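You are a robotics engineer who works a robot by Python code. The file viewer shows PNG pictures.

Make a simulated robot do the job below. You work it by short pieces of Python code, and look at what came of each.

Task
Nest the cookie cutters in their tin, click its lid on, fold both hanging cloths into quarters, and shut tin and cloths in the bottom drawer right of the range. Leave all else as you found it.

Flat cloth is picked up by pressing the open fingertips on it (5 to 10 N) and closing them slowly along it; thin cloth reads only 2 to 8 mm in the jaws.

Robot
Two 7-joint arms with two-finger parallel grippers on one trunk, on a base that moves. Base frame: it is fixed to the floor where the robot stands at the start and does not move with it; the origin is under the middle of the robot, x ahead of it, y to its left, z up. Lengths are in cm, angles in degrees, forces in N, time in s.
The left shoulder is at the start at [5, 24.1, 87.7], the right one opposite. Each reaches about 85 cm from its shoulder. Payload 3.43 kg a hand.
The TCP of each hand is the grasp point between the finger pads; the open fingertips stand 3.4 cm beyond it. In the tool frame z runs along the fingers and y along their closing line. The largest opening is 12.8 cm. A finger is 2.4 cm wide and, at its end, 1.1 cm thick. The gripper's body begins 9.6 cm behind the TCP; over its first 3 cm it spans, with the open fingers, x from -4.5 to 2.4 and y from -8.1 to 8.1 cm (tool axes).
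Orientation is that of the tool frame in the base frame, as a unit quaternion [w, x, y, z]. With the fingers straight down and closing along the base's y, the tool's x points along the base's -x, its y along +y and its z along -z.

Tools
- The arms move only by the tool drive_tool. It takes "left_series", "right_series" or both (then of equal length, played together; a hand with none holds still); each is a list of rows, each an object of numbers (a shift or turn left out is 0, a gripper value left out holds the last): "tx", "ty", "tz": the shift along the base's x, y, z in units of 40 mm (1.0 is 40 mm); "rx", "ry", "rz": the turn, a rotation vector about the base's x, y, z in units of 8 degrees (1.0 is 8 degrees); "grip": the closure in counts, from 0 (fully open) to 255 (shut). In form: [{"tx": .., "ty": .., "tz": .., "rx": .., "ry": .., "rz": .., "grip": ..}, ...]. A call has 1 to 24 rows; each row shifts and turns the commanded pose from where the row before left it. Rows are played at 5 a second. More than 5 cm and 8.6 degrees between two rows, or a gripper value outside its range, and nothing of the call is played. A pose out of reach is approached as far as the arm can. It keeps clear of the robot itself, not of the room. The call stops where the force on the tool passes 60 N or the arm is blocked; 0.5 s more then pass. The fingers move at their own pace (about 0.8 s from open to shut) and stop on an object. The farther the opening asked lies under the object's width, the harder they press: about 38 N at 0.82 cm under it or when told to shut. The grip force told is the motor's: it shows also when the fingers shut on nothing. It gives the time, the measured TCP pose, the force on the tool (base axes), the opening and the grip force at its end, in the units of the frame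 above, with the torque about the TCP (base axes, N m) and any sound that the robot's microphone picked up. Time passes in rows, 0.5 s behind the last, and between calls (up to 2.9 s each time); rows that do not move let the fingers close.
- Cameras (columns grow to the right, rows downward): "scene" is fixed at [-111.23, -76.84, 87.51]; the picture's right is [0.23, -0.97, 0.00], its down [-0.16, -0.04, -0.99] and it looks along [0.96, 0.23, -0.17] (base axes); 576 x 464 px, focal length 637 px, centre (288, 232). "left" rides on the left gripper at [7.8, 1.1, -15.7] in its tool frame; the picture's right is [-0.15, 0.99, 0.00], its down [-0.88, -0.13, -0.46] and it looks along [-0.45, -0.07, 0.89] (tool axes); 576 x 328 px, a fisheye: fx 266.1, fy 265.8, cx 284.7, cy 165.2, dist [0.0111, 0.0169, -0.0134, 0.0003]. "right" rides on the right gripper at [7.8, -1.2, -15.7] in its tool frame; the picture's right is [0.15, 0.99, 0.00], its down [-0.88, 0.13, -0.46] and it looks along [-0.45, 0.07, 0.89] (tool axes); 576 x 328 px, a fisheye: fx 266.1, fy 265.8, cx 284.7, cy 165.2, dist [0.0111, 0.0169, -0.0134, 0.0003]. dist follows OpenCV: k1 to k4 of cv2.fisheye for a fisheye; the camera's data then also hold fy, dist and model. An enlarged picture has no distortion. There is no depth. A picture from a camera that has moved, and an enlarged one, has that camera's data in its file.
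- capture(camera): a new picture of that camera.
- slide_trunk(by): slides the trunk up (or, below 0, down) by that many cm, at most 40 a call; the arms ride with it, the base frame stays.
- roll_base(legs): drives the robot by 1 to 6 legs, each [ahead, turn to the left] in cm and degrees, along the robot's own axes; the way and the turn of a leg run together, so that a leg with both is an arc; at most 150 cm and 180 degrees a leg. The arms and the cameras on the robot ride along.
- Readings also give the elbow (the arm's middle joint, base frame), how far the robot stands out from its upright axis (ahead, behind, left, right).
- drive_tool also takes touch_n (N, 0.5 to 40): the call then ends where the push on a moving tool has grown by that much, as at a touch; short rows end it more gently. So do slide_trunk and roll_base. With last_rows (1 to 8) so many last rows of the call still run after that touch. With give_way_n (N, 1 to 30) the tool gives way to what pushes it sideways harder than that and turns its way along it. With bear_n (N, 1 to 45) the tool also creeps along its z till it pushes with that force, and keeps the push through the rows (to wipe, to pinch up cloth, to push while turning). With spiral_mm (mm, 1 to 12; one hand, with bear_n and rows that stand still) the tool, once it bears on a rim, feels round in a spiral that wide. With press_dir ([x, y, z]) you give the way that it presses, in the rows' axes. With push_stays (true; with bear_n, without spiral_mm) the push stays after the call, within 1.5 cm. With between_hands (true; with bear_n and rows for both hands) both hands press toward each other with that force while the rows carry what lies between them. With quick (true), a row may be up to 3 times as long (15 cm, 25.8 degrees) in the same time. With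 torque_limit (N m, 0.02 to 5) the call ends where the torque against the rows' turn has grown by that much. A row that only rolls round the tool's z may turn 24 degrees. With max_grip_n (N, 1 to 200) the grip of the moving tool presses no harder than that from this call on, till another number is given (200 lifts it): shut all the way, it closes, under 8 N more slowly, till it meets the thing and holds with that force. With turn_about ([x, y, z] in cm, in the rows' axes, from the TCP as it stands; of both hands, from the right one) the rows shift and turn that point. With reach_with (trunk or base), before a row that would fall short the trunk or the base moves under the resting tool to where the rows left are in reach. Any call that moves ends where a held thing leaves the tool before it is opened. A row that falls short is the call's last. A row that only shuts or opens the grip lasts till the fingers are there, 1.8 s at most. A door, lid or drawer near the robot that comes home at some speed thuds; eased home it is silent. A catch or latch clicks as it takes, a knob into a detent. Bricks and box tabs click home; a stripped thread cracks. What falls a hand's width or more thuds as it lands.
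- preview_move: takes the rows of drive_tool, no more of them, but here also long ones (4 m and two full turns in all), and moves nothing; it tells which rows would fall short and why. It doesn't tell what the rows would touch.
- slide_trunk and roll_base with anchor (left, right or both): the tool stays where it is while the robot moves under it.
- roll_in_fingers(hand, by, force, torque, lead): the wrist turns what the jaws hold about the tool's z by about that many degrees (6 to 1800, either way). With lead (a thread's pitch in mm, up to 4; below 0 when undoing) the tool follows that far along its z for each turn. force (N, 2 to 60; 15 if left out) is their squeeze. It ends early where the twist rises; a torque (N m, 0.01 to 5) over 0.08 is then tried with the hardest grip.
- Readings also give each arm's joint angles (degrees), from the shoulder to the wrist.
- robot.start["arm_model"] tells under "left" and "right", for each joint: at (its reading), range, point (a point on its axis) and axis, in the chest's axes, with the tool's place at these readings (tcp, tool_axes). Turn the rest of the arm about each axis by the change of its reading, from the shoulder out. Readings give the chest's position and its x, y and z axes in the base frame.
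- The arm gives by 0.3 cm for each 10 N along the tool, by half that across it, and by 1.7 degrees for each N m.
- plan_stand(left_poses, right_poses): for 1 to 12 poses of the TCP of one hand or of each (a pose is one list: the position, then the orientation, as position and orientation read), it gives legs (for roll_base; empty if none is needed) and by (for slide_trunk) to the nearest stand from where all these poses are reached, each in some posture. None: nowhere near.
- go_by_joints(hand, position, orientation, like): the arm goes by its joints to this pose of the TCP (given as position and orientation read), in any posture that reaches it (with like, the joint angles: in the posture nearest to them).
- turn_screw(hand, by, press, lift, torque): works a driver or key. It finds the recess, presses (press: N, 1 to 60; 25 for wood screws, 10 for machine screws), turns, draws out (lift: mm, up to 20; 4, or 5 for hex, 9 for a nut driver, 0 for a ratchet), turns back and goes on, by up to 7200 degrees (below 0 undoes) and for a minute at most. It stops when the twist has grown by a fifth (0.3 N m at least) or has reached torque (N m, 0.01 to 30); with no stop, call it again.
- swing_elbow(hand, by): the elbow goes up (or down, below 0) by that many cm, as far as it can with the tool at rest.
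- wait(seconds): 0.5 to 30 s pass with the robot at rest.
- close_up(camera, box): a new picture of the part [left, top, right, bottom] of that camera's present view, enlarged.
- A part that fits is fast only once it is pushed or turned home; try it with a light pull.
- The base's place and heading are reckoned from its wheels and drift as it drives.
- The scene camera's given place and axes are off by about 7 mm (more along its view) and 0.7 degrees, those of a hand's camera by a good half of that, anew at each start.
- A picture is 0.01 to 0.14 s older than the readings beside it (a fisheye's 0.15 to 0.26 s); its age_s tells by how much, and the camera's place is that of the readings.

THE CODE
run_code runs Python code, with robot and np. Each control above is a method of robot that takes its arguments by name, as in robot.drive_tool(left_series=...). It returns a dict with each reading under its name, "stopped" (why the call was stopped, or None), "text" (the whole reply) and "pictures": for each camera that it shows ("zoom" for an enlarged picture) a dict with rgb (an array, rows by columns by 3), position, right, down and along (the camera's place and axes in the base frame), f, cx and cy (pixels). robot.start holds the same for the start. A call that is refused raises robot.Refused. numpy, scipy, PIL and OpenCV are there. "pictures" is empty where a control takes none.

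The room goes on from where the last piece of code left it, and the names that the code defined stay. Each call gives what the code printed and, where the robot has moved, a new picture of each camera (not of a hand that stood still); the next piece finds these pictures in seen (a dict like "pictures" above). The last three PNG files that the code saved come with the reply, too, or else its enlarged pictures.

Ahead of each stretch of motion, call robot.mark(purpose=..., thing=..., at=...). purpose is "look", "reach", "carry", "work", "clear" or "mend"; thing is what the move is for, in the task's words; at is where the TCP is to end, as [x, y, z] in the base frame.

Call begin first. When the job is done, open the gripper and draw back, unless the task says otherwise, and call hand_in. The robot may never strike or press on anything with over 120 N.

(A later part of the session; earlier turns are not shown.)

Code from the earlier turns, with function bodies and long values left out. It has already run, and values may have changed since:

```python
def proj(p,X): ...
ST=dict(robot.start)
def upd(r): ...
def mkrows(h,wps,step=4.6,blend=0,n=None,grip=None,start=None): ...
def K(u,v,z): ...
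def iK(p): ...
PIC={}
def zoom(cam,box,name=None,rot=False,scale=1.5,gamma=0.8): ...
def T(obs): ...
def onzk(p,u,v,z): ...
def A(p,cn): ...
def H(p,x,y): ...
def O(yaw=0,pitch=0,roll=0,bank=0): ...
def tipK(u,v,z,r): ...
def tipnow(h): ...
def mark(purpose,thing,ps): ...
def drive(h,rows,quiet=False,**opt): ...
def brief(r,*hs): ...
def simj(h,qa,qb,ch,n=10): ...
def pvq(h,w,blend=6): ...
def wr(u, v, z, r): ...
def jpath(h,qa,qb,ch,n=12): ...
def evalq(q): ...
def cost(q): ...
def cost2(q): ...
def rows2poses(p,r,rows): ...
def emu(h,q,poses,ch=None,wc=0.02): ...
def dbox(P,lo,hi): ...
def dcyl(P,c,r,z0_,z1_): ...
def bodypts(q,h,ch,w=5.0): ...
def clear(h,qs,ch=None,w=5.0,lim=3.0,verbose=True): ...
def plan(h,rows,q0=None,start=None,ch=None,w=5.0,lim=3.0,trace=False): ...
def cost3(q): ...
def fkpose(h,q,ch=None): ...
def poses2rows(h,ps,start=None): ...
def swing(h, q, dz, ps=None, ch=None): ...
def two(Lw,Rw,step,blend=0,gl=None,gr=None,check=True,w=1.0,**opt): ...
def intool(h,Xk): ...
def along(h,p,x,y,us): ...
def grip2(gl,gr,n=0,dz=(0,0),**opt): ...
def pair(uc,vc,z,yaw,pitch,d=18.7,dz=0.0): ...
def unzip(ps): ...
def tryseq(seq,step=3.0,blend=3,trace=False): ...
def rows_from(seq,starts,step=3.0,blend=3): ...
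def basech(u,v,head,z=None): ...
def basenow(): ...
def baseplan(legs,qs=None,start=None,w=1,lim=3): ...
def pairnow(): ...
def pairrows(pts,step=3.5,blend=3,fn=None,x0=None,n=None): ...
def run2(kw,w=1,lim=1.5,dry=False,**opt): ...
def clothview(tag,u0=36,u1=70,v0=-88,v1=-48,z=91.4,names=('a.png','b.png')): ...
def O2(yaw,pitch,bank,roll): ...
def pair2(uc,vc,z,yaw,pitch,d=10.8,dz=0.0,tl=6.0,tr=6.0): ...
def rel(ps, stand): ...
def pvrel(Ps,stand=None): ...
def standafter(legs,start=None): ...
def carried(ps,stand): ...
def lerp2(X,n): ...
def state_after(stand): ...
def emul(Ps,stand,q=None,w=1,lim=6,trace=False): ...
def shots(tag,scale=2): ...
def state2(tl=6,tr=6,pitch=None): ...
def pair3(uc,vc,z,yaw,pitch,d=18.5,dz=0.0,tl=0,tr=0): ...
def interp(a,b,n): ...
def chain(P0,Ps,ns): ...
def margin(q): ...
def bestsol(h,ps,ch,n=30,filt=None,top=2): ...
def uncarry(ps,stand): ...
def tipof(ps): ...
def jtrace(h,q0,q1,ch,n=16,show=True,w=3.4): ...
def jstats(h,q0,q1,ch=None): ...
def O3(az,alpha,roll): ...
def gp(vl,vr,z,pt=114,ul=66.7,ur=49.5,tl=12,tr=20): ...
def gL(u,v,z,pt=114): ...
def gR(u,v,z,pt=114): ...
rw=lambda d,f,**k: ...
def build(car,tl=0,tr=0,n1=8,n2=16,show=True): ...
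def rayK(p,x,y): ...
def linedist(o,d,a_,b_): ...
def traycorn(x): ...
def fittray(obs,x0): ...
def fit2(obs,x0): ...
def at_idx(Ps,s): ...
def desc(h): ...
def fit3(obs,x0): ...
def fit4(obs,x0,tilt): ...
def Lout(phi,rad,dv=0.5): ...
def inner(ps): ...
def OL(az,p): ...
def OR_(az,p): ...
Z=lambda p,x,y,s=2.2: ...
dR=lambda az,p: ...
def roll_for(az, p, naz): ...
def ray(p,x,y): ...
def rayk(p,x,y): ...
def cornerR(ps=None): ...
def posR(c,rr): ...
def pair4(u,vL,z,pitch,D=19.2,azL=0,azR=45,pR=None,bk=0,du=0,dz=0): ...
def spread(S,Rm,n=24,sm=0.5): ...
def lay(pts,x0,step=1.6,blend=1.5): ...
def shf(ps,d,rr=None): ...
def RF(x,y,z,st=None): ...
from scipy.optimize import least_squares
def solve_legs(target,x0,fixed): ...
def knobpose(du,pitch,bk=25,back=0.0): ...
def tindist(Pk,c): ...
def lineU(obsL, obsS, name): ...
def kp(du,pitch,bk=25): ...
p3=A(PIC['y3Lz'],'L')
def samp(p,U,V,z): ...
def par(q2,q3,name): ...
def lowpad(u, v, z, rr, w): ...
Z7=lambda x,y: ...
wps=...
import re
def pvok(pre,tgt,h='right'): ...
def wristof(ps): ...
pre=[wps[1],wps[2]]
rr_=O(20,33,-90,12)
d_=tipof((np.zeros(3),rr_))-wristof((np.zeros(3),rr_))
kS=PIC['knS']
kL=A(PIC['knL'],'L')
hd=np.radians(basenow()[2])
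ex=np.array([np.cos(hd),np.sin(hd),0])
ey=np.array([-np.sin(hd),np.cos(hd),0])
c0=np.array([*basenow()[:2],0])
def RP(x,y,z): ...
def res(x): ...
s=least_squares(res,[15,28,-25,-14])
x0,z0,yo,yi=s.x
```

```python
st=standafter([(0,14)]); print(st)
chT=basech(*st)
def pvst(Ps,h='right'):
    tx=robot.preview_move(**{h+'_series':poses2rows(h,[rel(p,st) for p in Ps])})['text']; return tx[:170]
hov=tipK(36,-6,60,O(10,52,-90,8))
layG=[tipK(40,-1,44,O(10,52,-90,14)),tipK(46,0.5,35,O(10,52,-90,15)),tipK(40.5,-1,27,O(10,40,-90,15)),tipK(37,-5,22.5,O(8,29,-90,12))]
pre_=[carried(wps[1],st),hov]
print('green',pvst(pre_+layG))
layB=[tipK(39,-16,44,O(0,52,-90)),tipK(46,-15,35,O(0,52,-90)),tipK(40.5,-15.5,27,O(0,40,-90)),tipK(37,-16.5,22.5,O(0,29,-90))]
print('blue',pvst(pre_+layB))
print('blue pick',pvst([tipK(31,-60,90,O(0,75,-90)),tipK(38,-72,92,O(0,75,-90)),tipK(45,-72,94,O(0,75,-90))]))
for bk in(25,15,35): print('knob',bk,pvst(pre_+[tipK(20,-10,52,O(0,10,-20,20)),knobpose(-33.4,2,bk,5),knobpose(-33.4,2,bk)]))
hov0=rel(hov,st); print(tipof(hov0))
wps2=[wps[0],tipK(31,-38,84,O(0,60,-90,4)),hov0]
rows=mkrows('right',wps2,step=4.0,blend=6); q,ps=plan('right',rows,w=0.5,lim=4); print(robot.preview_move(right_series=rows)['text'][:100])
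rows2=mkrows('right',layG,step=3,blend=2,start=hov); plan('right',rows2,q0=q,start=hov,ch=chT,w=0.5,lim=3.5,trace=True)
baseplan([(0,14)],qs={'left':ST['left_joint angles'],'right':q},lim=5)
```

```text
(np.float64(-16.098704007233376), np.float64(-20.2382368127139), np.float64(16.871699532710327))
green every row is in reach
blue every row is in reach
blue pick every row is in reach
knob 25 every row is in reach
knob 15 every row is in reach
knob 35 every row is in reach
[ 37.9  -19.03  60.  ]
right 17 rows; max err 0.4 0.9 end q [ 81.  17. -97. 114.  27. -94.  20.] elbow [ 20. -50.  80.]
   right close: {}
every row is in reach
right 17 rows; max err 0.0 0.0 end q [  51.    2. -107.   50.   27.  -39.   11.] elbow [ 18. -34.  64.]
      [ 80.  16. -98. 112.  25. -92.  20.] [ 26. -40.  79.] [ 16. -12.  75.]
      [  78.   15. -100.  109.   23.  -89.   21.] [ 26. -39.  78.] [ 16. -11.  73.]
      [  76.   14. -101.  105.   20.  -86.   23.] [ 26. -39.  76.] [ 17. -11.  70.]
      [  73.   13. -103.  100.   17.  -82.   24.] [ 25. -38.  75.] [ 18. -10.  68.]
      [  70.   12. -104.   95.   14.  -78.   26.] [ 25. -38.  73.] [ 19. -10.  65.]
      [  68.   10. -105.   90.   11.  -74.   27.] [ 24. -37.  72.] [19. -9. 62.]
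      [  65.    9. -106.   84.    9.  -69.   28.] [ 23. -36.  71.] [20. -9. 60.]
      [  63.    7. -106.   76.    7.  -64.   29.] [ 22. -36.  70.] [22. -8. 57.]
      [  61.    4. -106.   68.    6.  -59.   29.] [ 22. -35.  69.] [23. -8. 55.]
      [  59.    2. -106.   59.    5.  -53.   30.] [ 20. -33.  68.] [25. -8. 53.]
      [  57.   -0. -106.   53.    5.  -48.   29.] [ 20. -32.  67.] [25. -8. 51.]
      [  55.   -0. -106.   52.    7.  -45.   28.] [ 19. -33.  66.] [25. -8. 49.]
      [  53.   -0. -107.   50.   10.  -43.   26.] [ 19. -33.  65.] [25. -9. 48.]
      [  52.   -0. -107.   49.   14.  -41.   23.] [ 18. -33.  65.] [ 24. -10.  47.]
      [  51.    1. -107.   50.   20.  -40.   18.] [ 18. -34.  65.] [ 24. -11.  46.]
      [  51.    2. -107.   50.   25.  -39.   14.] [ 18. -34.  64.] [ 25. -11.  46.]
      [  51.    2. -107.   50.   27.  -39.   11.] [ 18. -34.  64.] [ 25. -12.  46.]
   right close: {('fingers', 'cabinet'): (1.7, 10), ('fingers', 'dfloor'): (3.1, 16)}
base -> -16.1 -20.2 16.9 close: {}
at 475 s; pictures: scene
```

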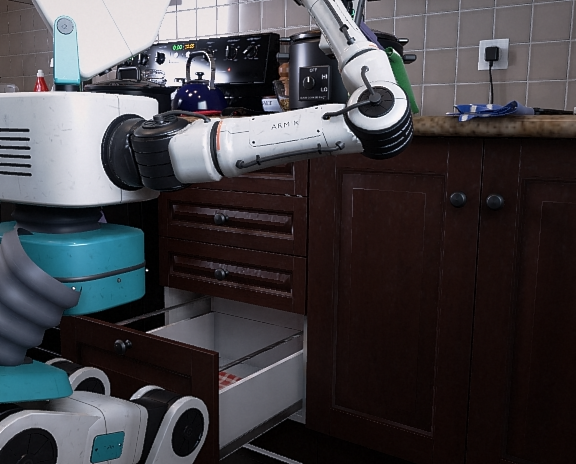

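```python
r=drive('right',rows)
if r['stopped'] is None and ST['right_opening']>0.3:
    r=upd(robot.roll_base(legs=[[0,14]])); brief(r); print(basenow())
shots('z3')
p=robot.capture(camera='scene')['pictures']['scene']; c=proj(p,K(*(tipnow('right')+[2,0,-7])))
PIC['z3S']=zoom('scene',[c[0]-60,c[1]-60,c[0]+60,c[1]+60],'c.png',False,1.8,0.7)
```

```text
t 478.6 stopped: None {}
  right tip [ 37.89 -19.    59.89] F [-0.4, -1.6, 0.6] T [0.15, 0.04, 0.25] open 0.4 gf 38.1 elb [ 20. -49.  78.] j [79, 16, -95, 113, 25, -95, 18]
   {'stops so far': 1}
t 480.1 stopped: None {}
  left tip [16.94 25.26 56.9 ] F [1.5, -1.9, -0.1] T [0.63, 0.32, 0.23] open 4.54 gf 0.2 elb [-20.  35.  86.] j [107, 80, -114, 125, 75, -66, -140]
  right tip [36.05 -6.03 59.95] F [0.5, -1.6, 0.3] T [0.14, -0.04, 0.28] open 0.4 gf 38.2 elb [ 26. -40.  78.] j [79, 17, -94, 114, 25, -95, 17]
   {'stops so far': 1}
(np.float64(-16.10222242371742), np.float64(-20.228876217356508), np.float64(16.76420186519709))
at 481 s; pictures: scene, right, left, a.png, b.png, c.png
```

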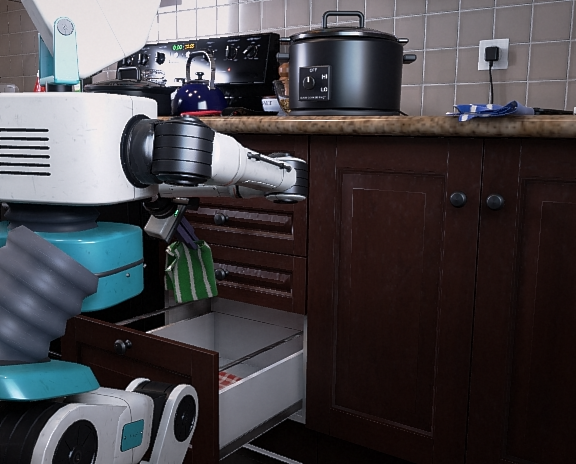

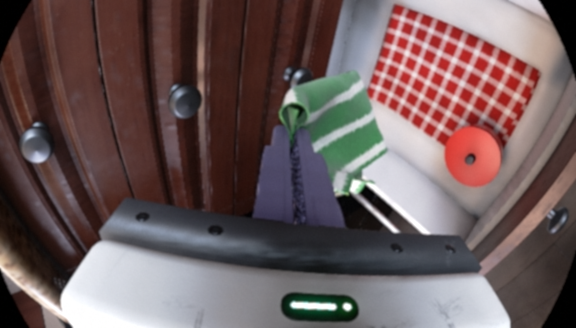

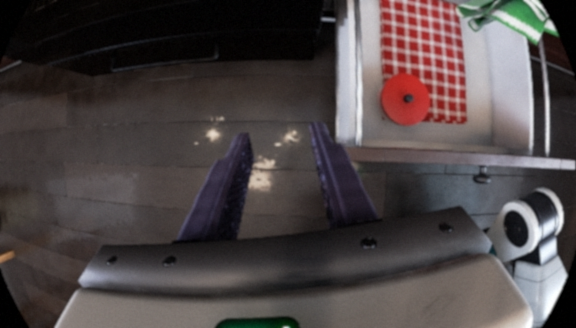

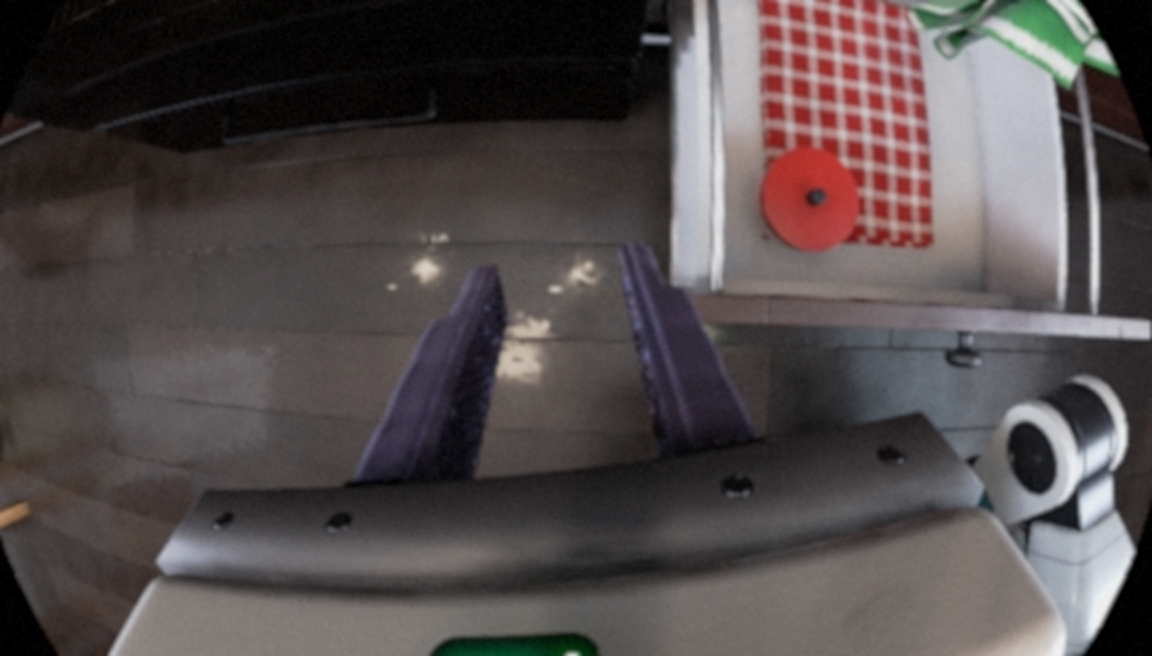

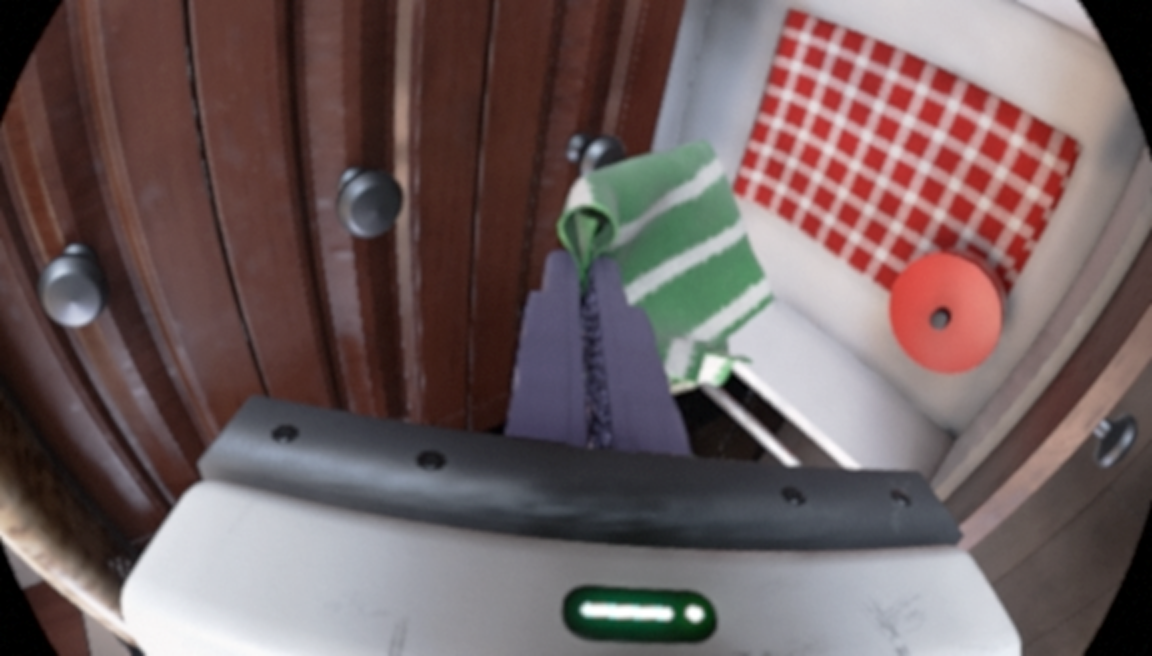

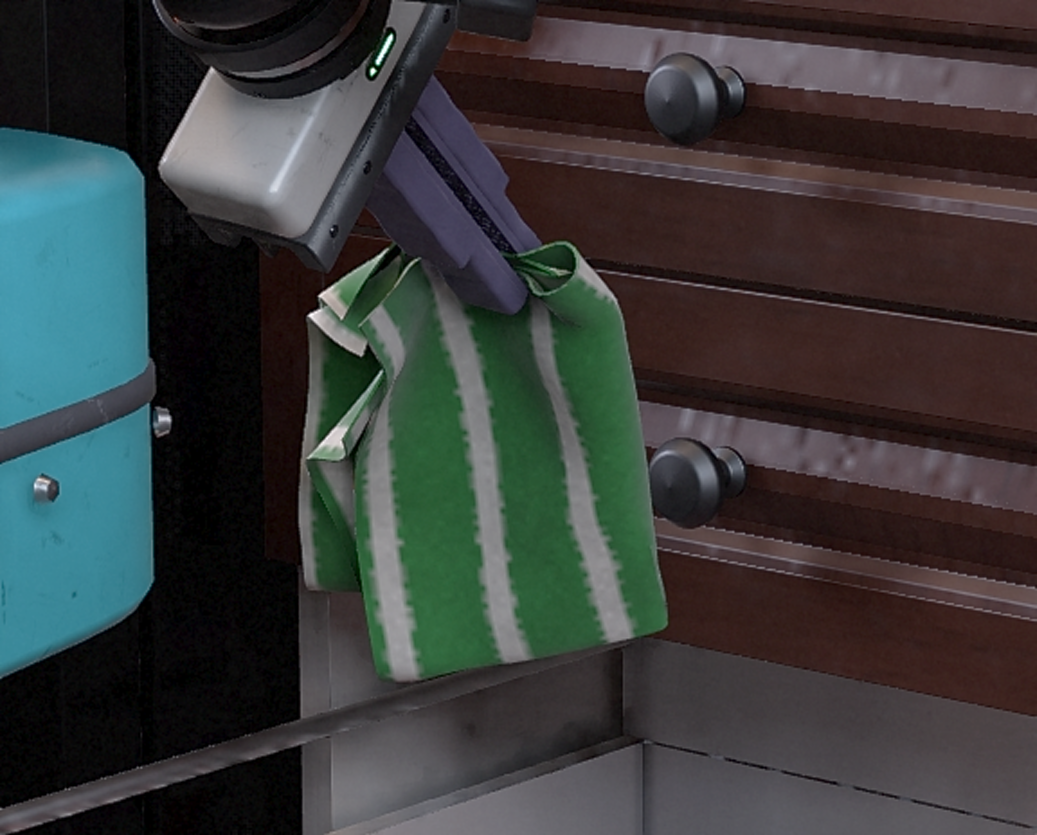

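```python
PIC['z3Lz']=zoom('left',[430,0,576,100],'a.png',False,1.8,0.8)
PIC['z3Rz']=zoom('right',[270,55,410,215],'b.png',False,1.8,0.9)
# odometry check: tin knob and upper knob
pL_=A(PIC['z3Lf'],'L'); pR_=A(PIC['z3Rf'],'R')
print('tin knob',T([H(pL_,816,197),H(pR_,940,319)]),'drawer knob',T([H(pL_,963,357),H(pR_,1116,441)]))
print('towel corner',T([H(pL_,933,243),H(pR_,1080,143)]))
```

```text
tin knob (array([26.63,  1.65, 25.02]), [0.26, 0.26]) drawer knob (array([12.28, -6.07, 40.41]), [0.21, 0.21])
towel corner (array([ 23.43, -17.62,  18.83]), [0.12, 0.12])
at 482 s; pictures: a.png, b.png
```

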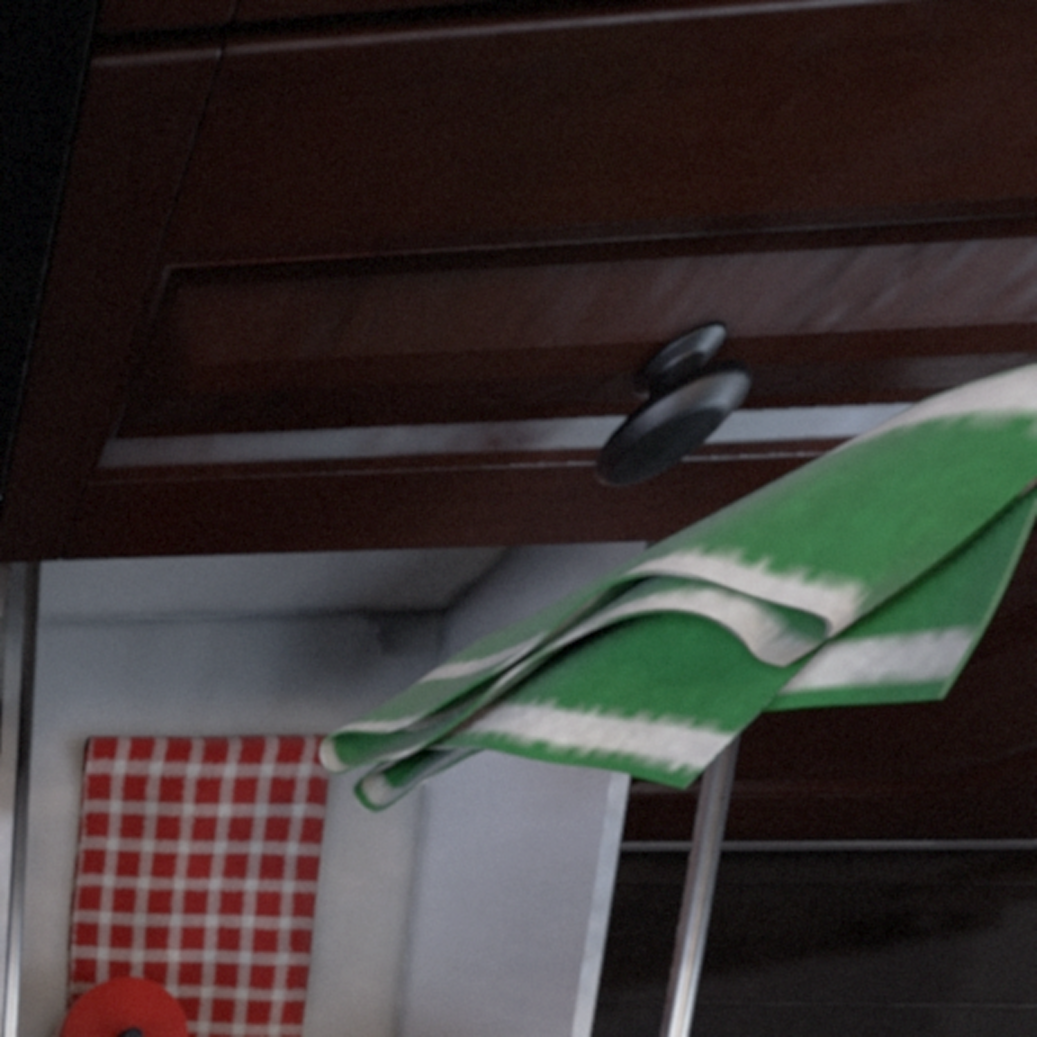

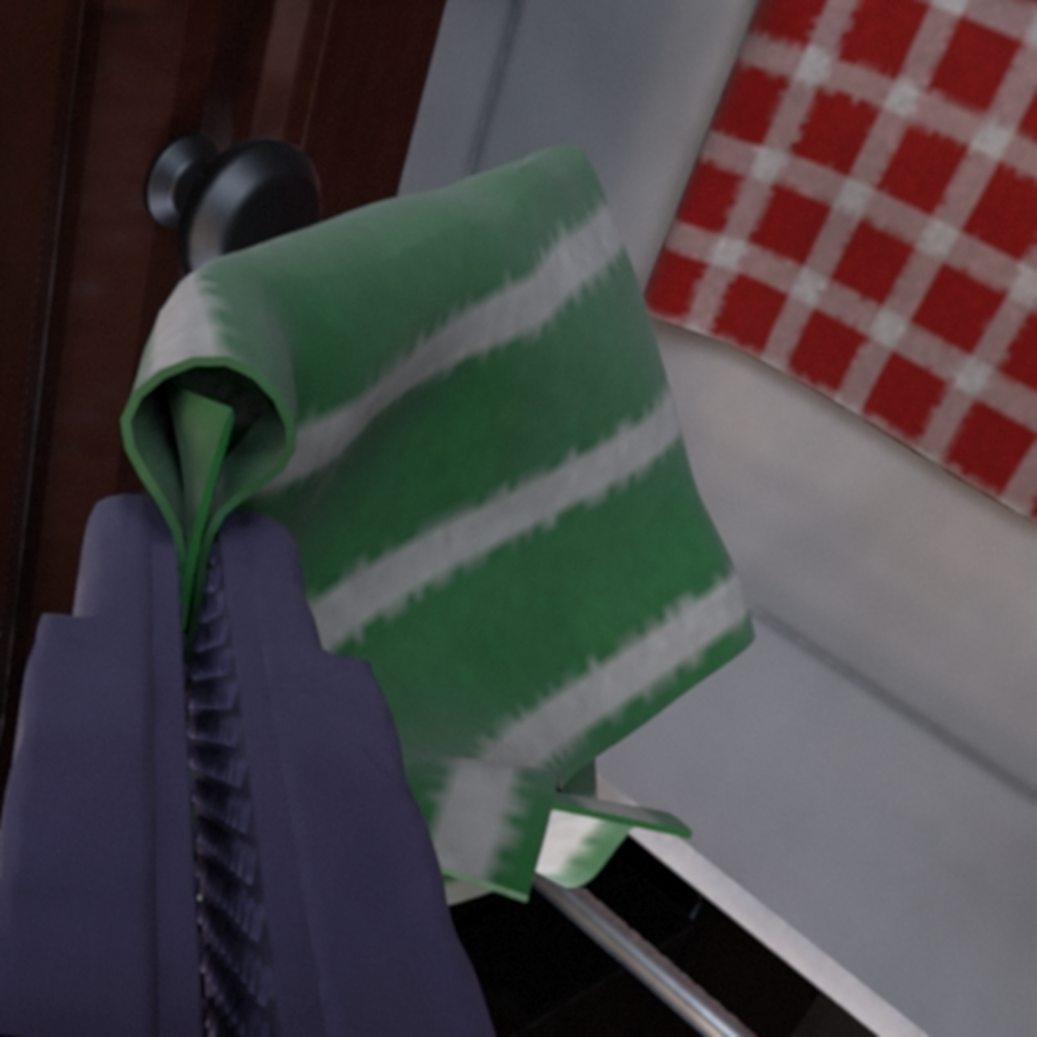

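```python
zL=A(PIC['z3Lz'],'L'); zR=A(PIC['z3Rz'],'R'); zS=PIC['z3S']; Y=lambda p,x,y:Z(p,x,y,1.8)
print('tip',tipnow('right'))
print('near flap BL',T([Y(zR,752,640),Y(zL,372,805)]),T([Y(zR,752,640),Y(zS,392,680)]))
print('BR',T([Y(zR,575,148),Y(zS,665,625)]))
print('far flap BL',T([Y(zL,328,765),Y(zS,310,585)]))
print('corner3',T([Y(zR,690,835),Y(zL,686,786)]),T([Y(zR,690,835),Y(zS,308,460)]))
print('corner4',T([Y(zR,528,898),Y(zL,945,697)]),T([Y(zR,528,898),Y(zS,362,325)]))
print('corner2',T([Y(zL,785,665),Y(zS,362,355)]),'corner1',T([Y(zL,828,632),Y(zS,342,318)]))
```

```text
tip [36.05 -6.03 59.95]
near flap BL (array([34.54, -1.22, 45.33]), [0.01, 0.01]) (array([35.88, -0.57, 43.17]), [0.8, 0.8])
BR (array([43.11, -8.17, 44.57]), [0.18, 0.18])
far flap BL (array([35.74,  2.  , 46.34]), [0.16, 0.16])
corner3 (array([29.89, -4.14, 54.93]), [0.1, 0.1]) (array([31.09, -2.31, 52.44]), [0.23, 0.23])
corner4 (array([29.69, -5.19, 59.09]), [0.08, 0.08]) (array([30.71, -4.76, 57.8 ]), [0.79, 0.79])
corner2 (array([32.28, -4.38, 56.32]), [0.25, 0.25]) corner1 (array([32.17, -3.61, 57.59]), [0.28, 0.28])
at 482 s; pictures: none, as the robot has not moved
```

```python
TD=tipK(45,-18,37,O(-25,45,-90,4))
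wps=[tipK(38,-13,47,O(-12,46,-90,6)),TD]
mark('carry','green cloth',tipK(35,-19,22.3,O(-4,27,-90,-9)))
rows=mkrows('right',wps,step=2.6,blend=4); q,ps=plan('right',rows,w=0.5,lim=3.5)
layG=[tipK(41.5,-18.5,31,O(-20,41,-90,0)),tipK(37.8,-19,26.5,O(-11,33,-90,-5)),tipK(35,-19,22.3,O(-4,27,-90,-9))]
plan('right',mkrows('right',layG,step=2,blend=2,start=ps),q0=q,start=ps,w=0.5,lim=3.5)
print(robot.preview_move(right_series=poses2rows('right',wps+layG))['text'][:200])
```

```text
right 13 rows; max err 0.0 0.0 end q [ 60.  11. -99.  70.  21. -83.  32.] elbow [ 22. -38.  68.]
   right close: {('fingers', 'cabinet'): (1.7, 12)}
right 12 rows; max err 0.0 0.0 end q [  49.   10. -104.   61.   29.  -67.   10.] elbow [ 19. -38.  64.]
   right close: {('forearm', 'panel'): (2.4, 11), ('wrist', 'panel'): (3.2, 11), ('body', 'panel'): (2.6, 11), ('camera', 'rwall'): (2.5, 11), ('fingers', 'cabinet'): (2.1, 0), ('fingers', 'dfloor'): (3.0, 11)}
every row is in reach
at 482 s; pictures: scene
```

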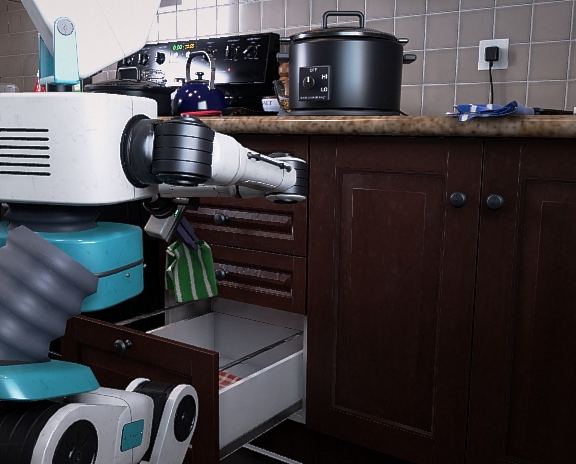

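```python
r=drive('right',rows)
r=upd(robot.wait(seconds=0.5)) if False else r
PIC['z4Lz']=zoom('left',[380,0,540,110],'a.png',False,1.8,0.8)
PIC['z4Rz']=zoom('right',[260,45,420,225],'b.png',False,1.8,0.9)
p=robot.capture(camera='scene')['pictures']['scene']; c=proj(p,K(*(tipnow('right')+[0,0,-4])))
PIC['z4S']=zoom('scene',[c[0]-60,c[1]-60,c[0]+60,c[1]+60],'c.png',False,1.8,0.7)
```

```text
t 484.8 stopped: None {}
  right tip [ 45.02 -18.02  37.01] F [-0.1, -2.7, 0.4] T [0.18, -0.12, 0.2] open 0.4 gf 38.3 elb [ 22. -38.  68.] j [59, 11, -99, 70, 21, -84, 31]
   {'stops so far': 1}
at 485 s; pictures: scene, right, a.png, b.png, c.png
```

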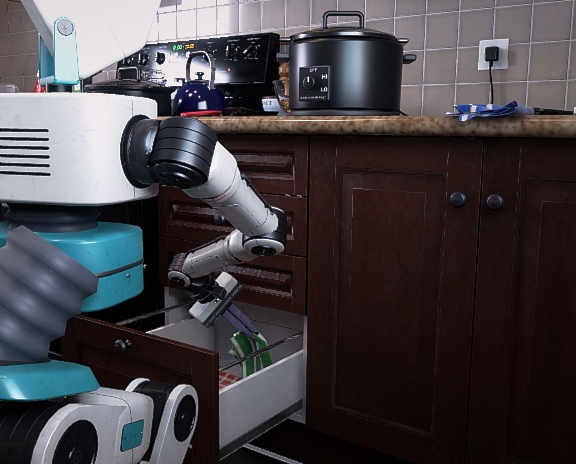

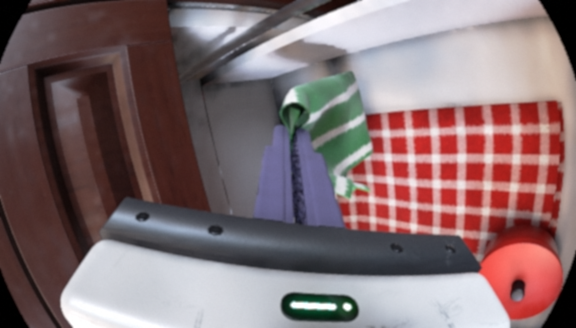

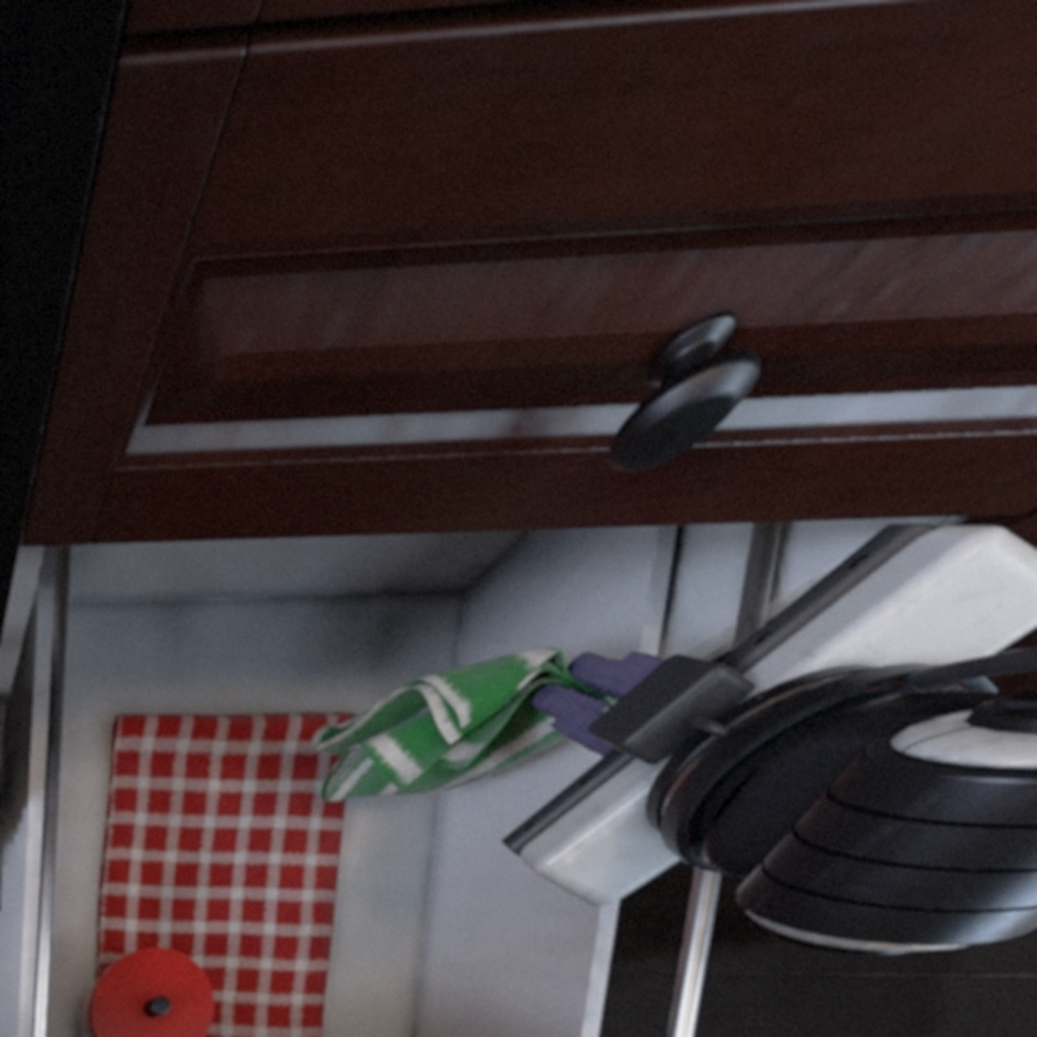

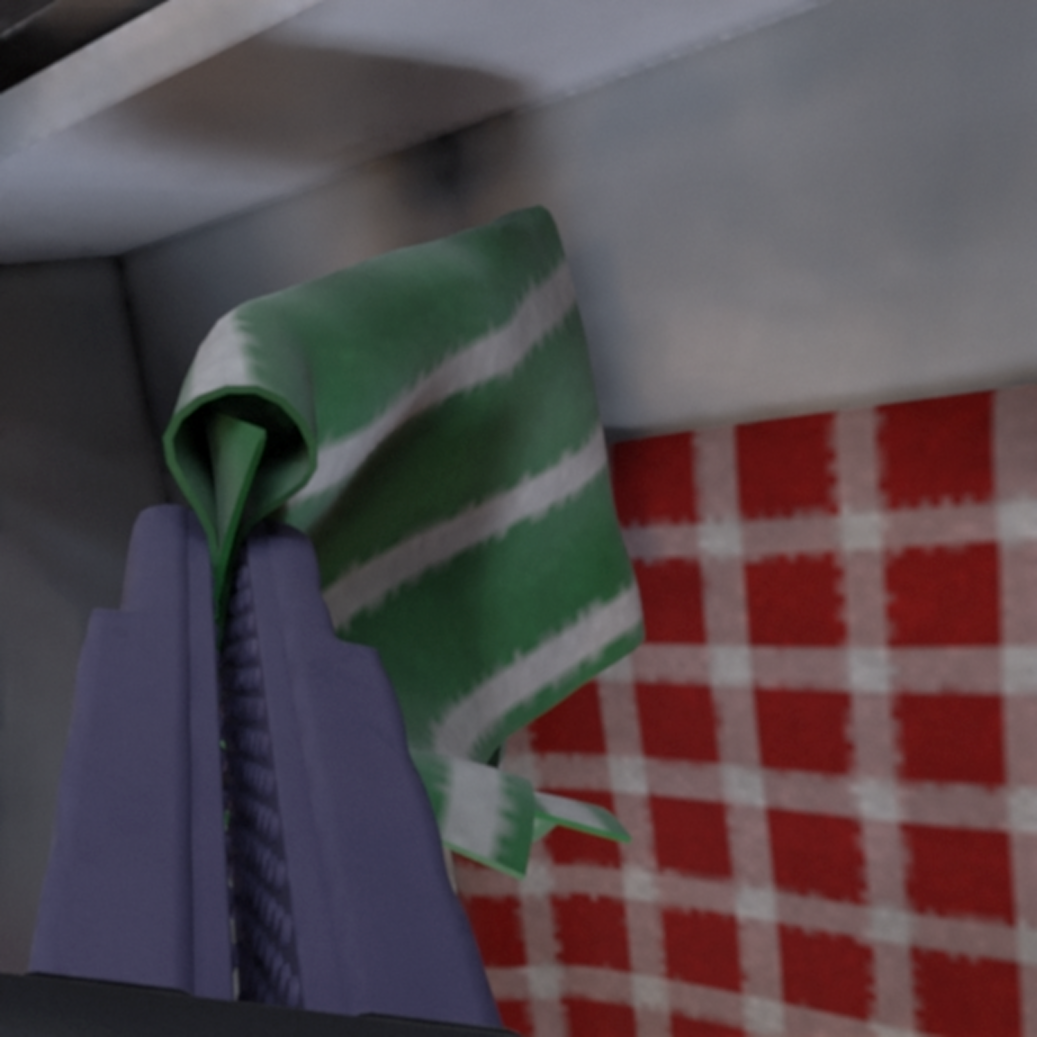

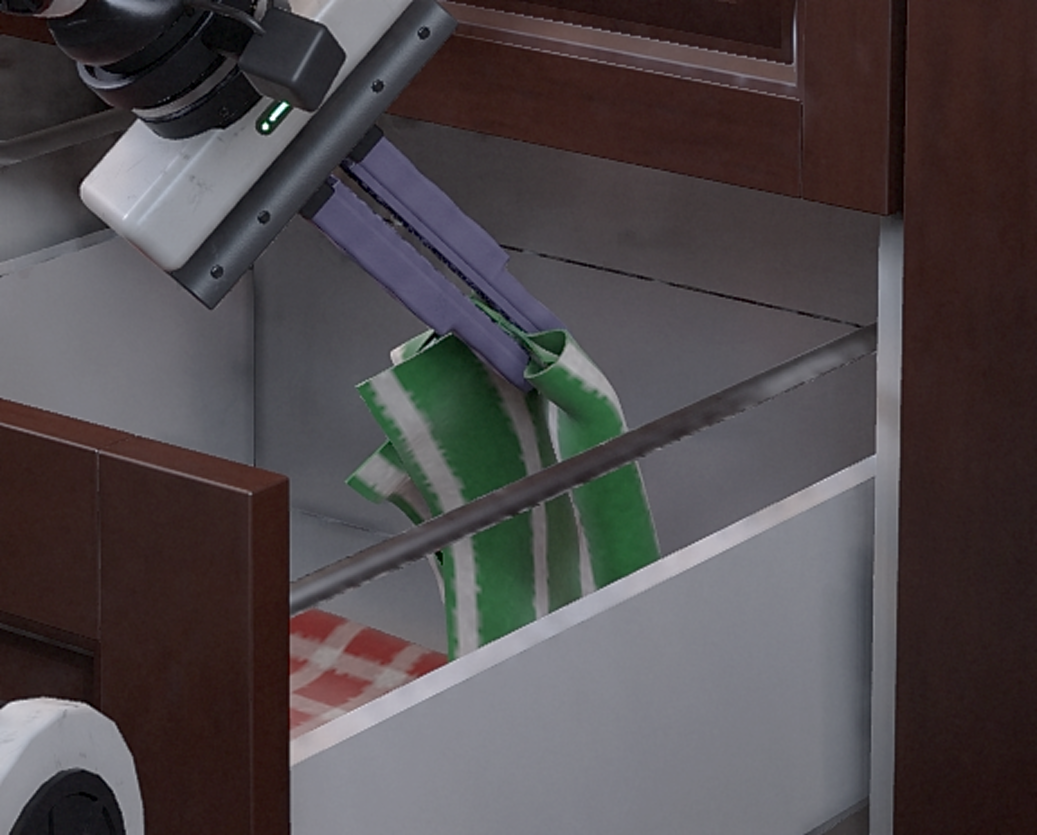

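```python
zL=A(PIC['z4Lz'],'L'); zR=A(PIC['z4Rz'],'R'); zS=PIC['z4S']
print('tip',tipnow('right'))
print('near flap BL',T([Y(zR,643,640),Y(zL,328,797)]))
print('corner3',T([Y(zR,630,840),Y(zL,407,782)]),T([Y(zR,630,840),Y(zS,346,483)]))
print('corner4',T([Y(zR,525,876),Y(zS,357,386)]))
for z in(21,22): print('BR',onzk(zR,542/1.8,207/1.8,z).round(1),'far BL',onzk(zL,316/1.8,742/1.8,z+1).round(1))
```

```text
tip [ 45.02 -18.02  37.01]
near flap BL (array([ 45.75, -13.48,  22.7 ]), [0.1, 0.1])
corner3 (array([ 41.33, -12.33,  32.34]), [0.22, 0.22]) (array([ 42.82, -11.39,  29.71]), [0.2, 0.2])
corner4 (array([ 42.49, -12.23,  33.67]), [0.22, 0.22])
BR [ 48. -24.  21.] far BL [ 50.8 -12.5  22. ]
BR [ 47.4 -23.9  22. ] far BL [ 50.1 -11.8  23. ]
at 485 s; pictures: none, as the robot has not moved
```

```python
wps=[tipK(46.7,-18,35.0,O(-25,45,-90,4)),tipK(45.3,-18.1,32.8,O(-23,44,-90,3)),tipK(42.3,-18.5,30,O(-18,41,-90,0)),tipK(38.8,-19,26.6,O(-11,34,-90,-4))]
rows=mkrows('right',wps,step=1.5,blend=0.8); plan('right',rows,w=0.5,lim=3)
tx=robot.preview_move(right_series=rows)['text']; print(tx[:100])
r=drive('right',rows)
PIC['z5Lz']=zoom('left',[380,0,500,90],'a.png',False,1.8,0.8)
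PIC['z5Rz']=zoom('right',[180,25,400,245],'b.png',False,1.8,0.9)
```

```text
right 12 rows; max err 0.0 0.0 end q [  52.   13. -102.   67.   23.  -71.   19.] elbow [ 20. -40.  65.]
   right close: {('fingers', 'cabinet'): (0.4, 2)}
every row is in reach
t 487.9 stopped: None {}
  right tip [ 38.75 -18.93  26.57] F [-0.7, -0.1, -0.3] T [0.0, -0.32, 0.0] open 0.4 gf 37.8 elb [ 20. -39.  65.] j [52, 12, -103, 67, 25, -70, 20]
   {'stops so far': 1}
at 488 s; pictures: scene, right, a.png, b.png
```

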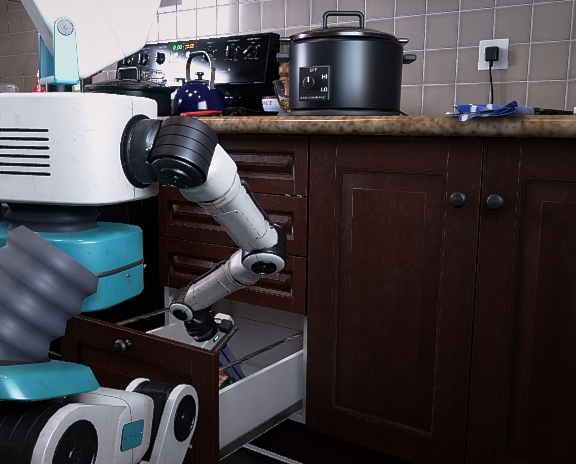

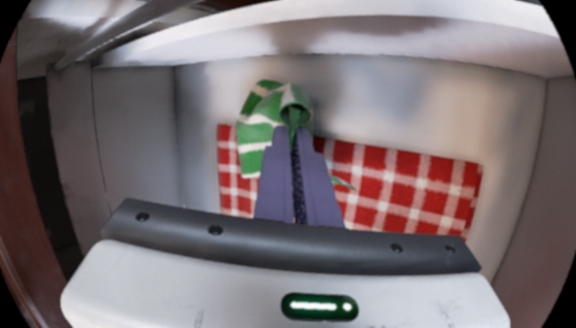

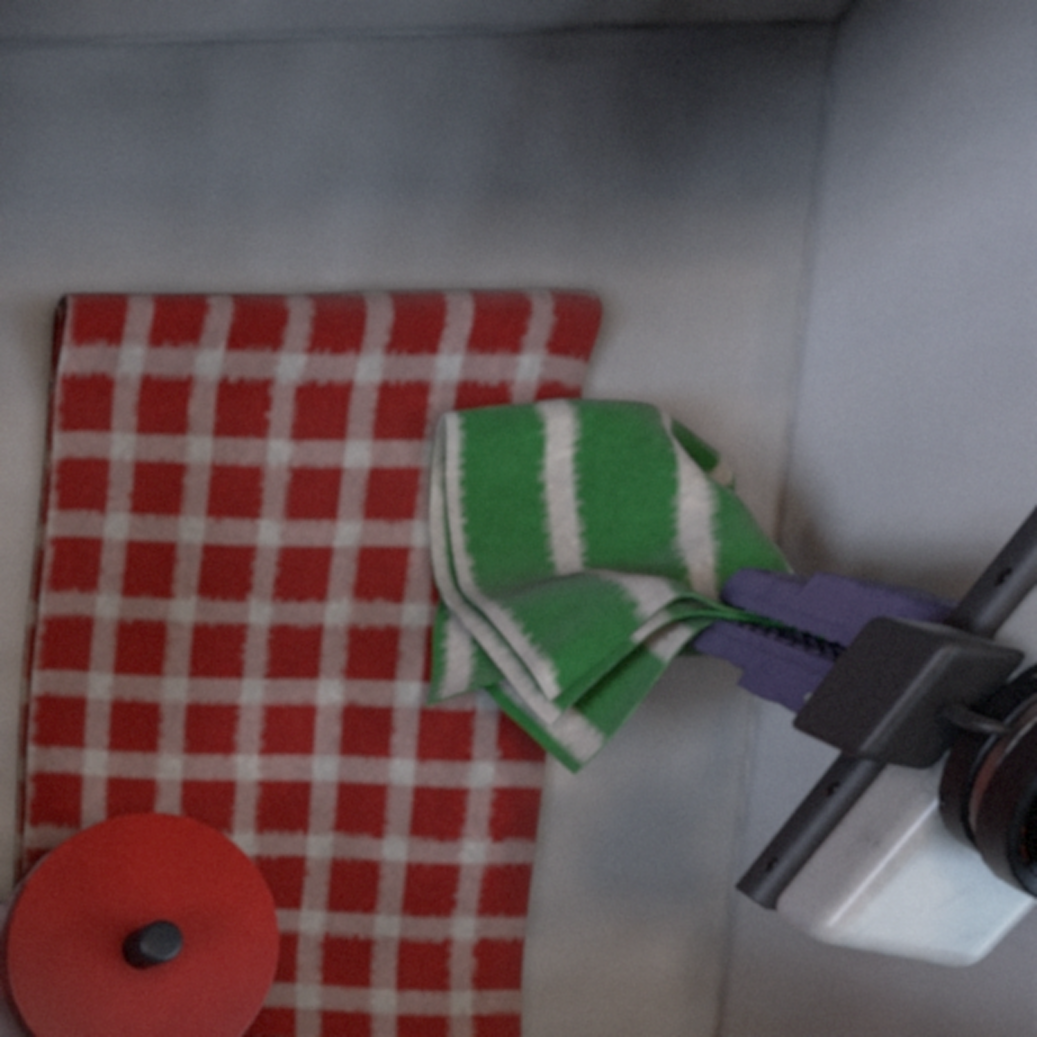

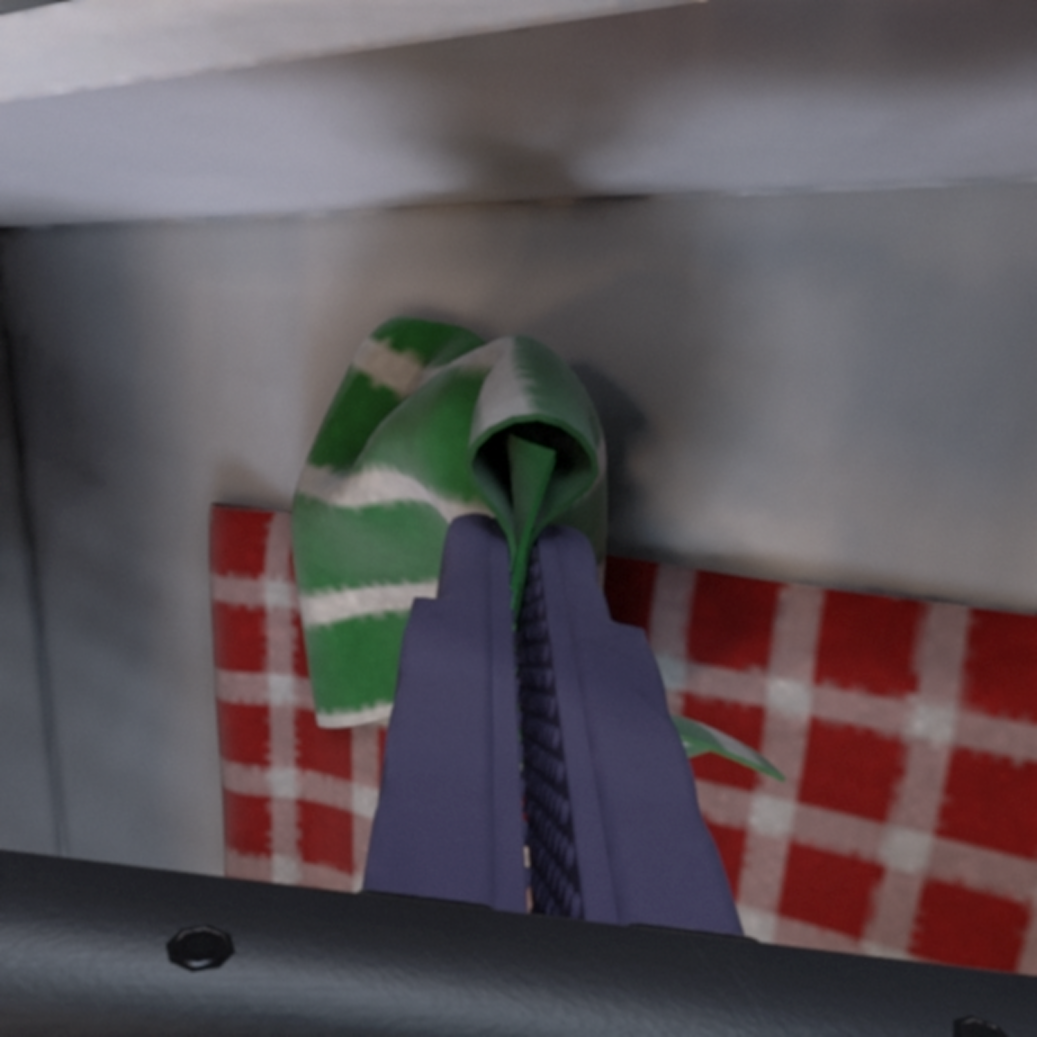

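```python
zL=A(PIC['z5Lz'],'L')
print([onzk(zL,x/1.8,y/1.8,z).round(1).tolist() for x,y,z in((445,412,20.5),(655,403,20.5),(430,703,19.3))])
wps=[tipK(36,-19.2,24.2,O(-6,29,-90,-7)),tipK(33.6,-19.3,22.0,O(-3,25,-90,-9))]
rows=mkrows('right',wps,step=1.4,blend=0.8); plan('right',rows,w=6,lim=3)
tx=robot.preview_move(right_series=rows)['text']; print(tx[:100])
r=drive('right',rows,touch_n=10)
PIC['z6Lz']=zoom('left',[380,0,500,110],'a.png',False,1.8,0.8)
PIC['z6Rz']=zoom('right',[150,25,390,245],'b.png',False,1.8,0.9)
```

```text
[[49.5, -11.1, 20.5], [49.7, -19.7, 20.5], [38.0, -12.3, 19.3]]
right 7 rows; max err 0.0 0.0 end q [  49.   11. -104.   64.   30.  -67.    9.] elbow [ 19. -39.  64.]
   right close: {('forearm', 'panel'): (1.8, 6), ('wrist', 'panel'): (2.6, 6), ('body', 'panel'): (1.8, 6), ('camera', 'rwall'): (2.1, 6), ('fingers', 'dfloor'): (1.6, 6)}
every row is in reach
t 491.6 stopped: None {}
  right tip [ 33.65 -19.35  21.97] F [0.3, 0.1, 0.5] T [-0.05, -0.28, 0.01] open 0.4 gf 37.8 elb [ 19. -39.  64.] j [49, 11, -104, 64, 30, -67, 10]
   {'stops so far': 1}
at 492 s; pictures: scene, right, a.png, b.png
```

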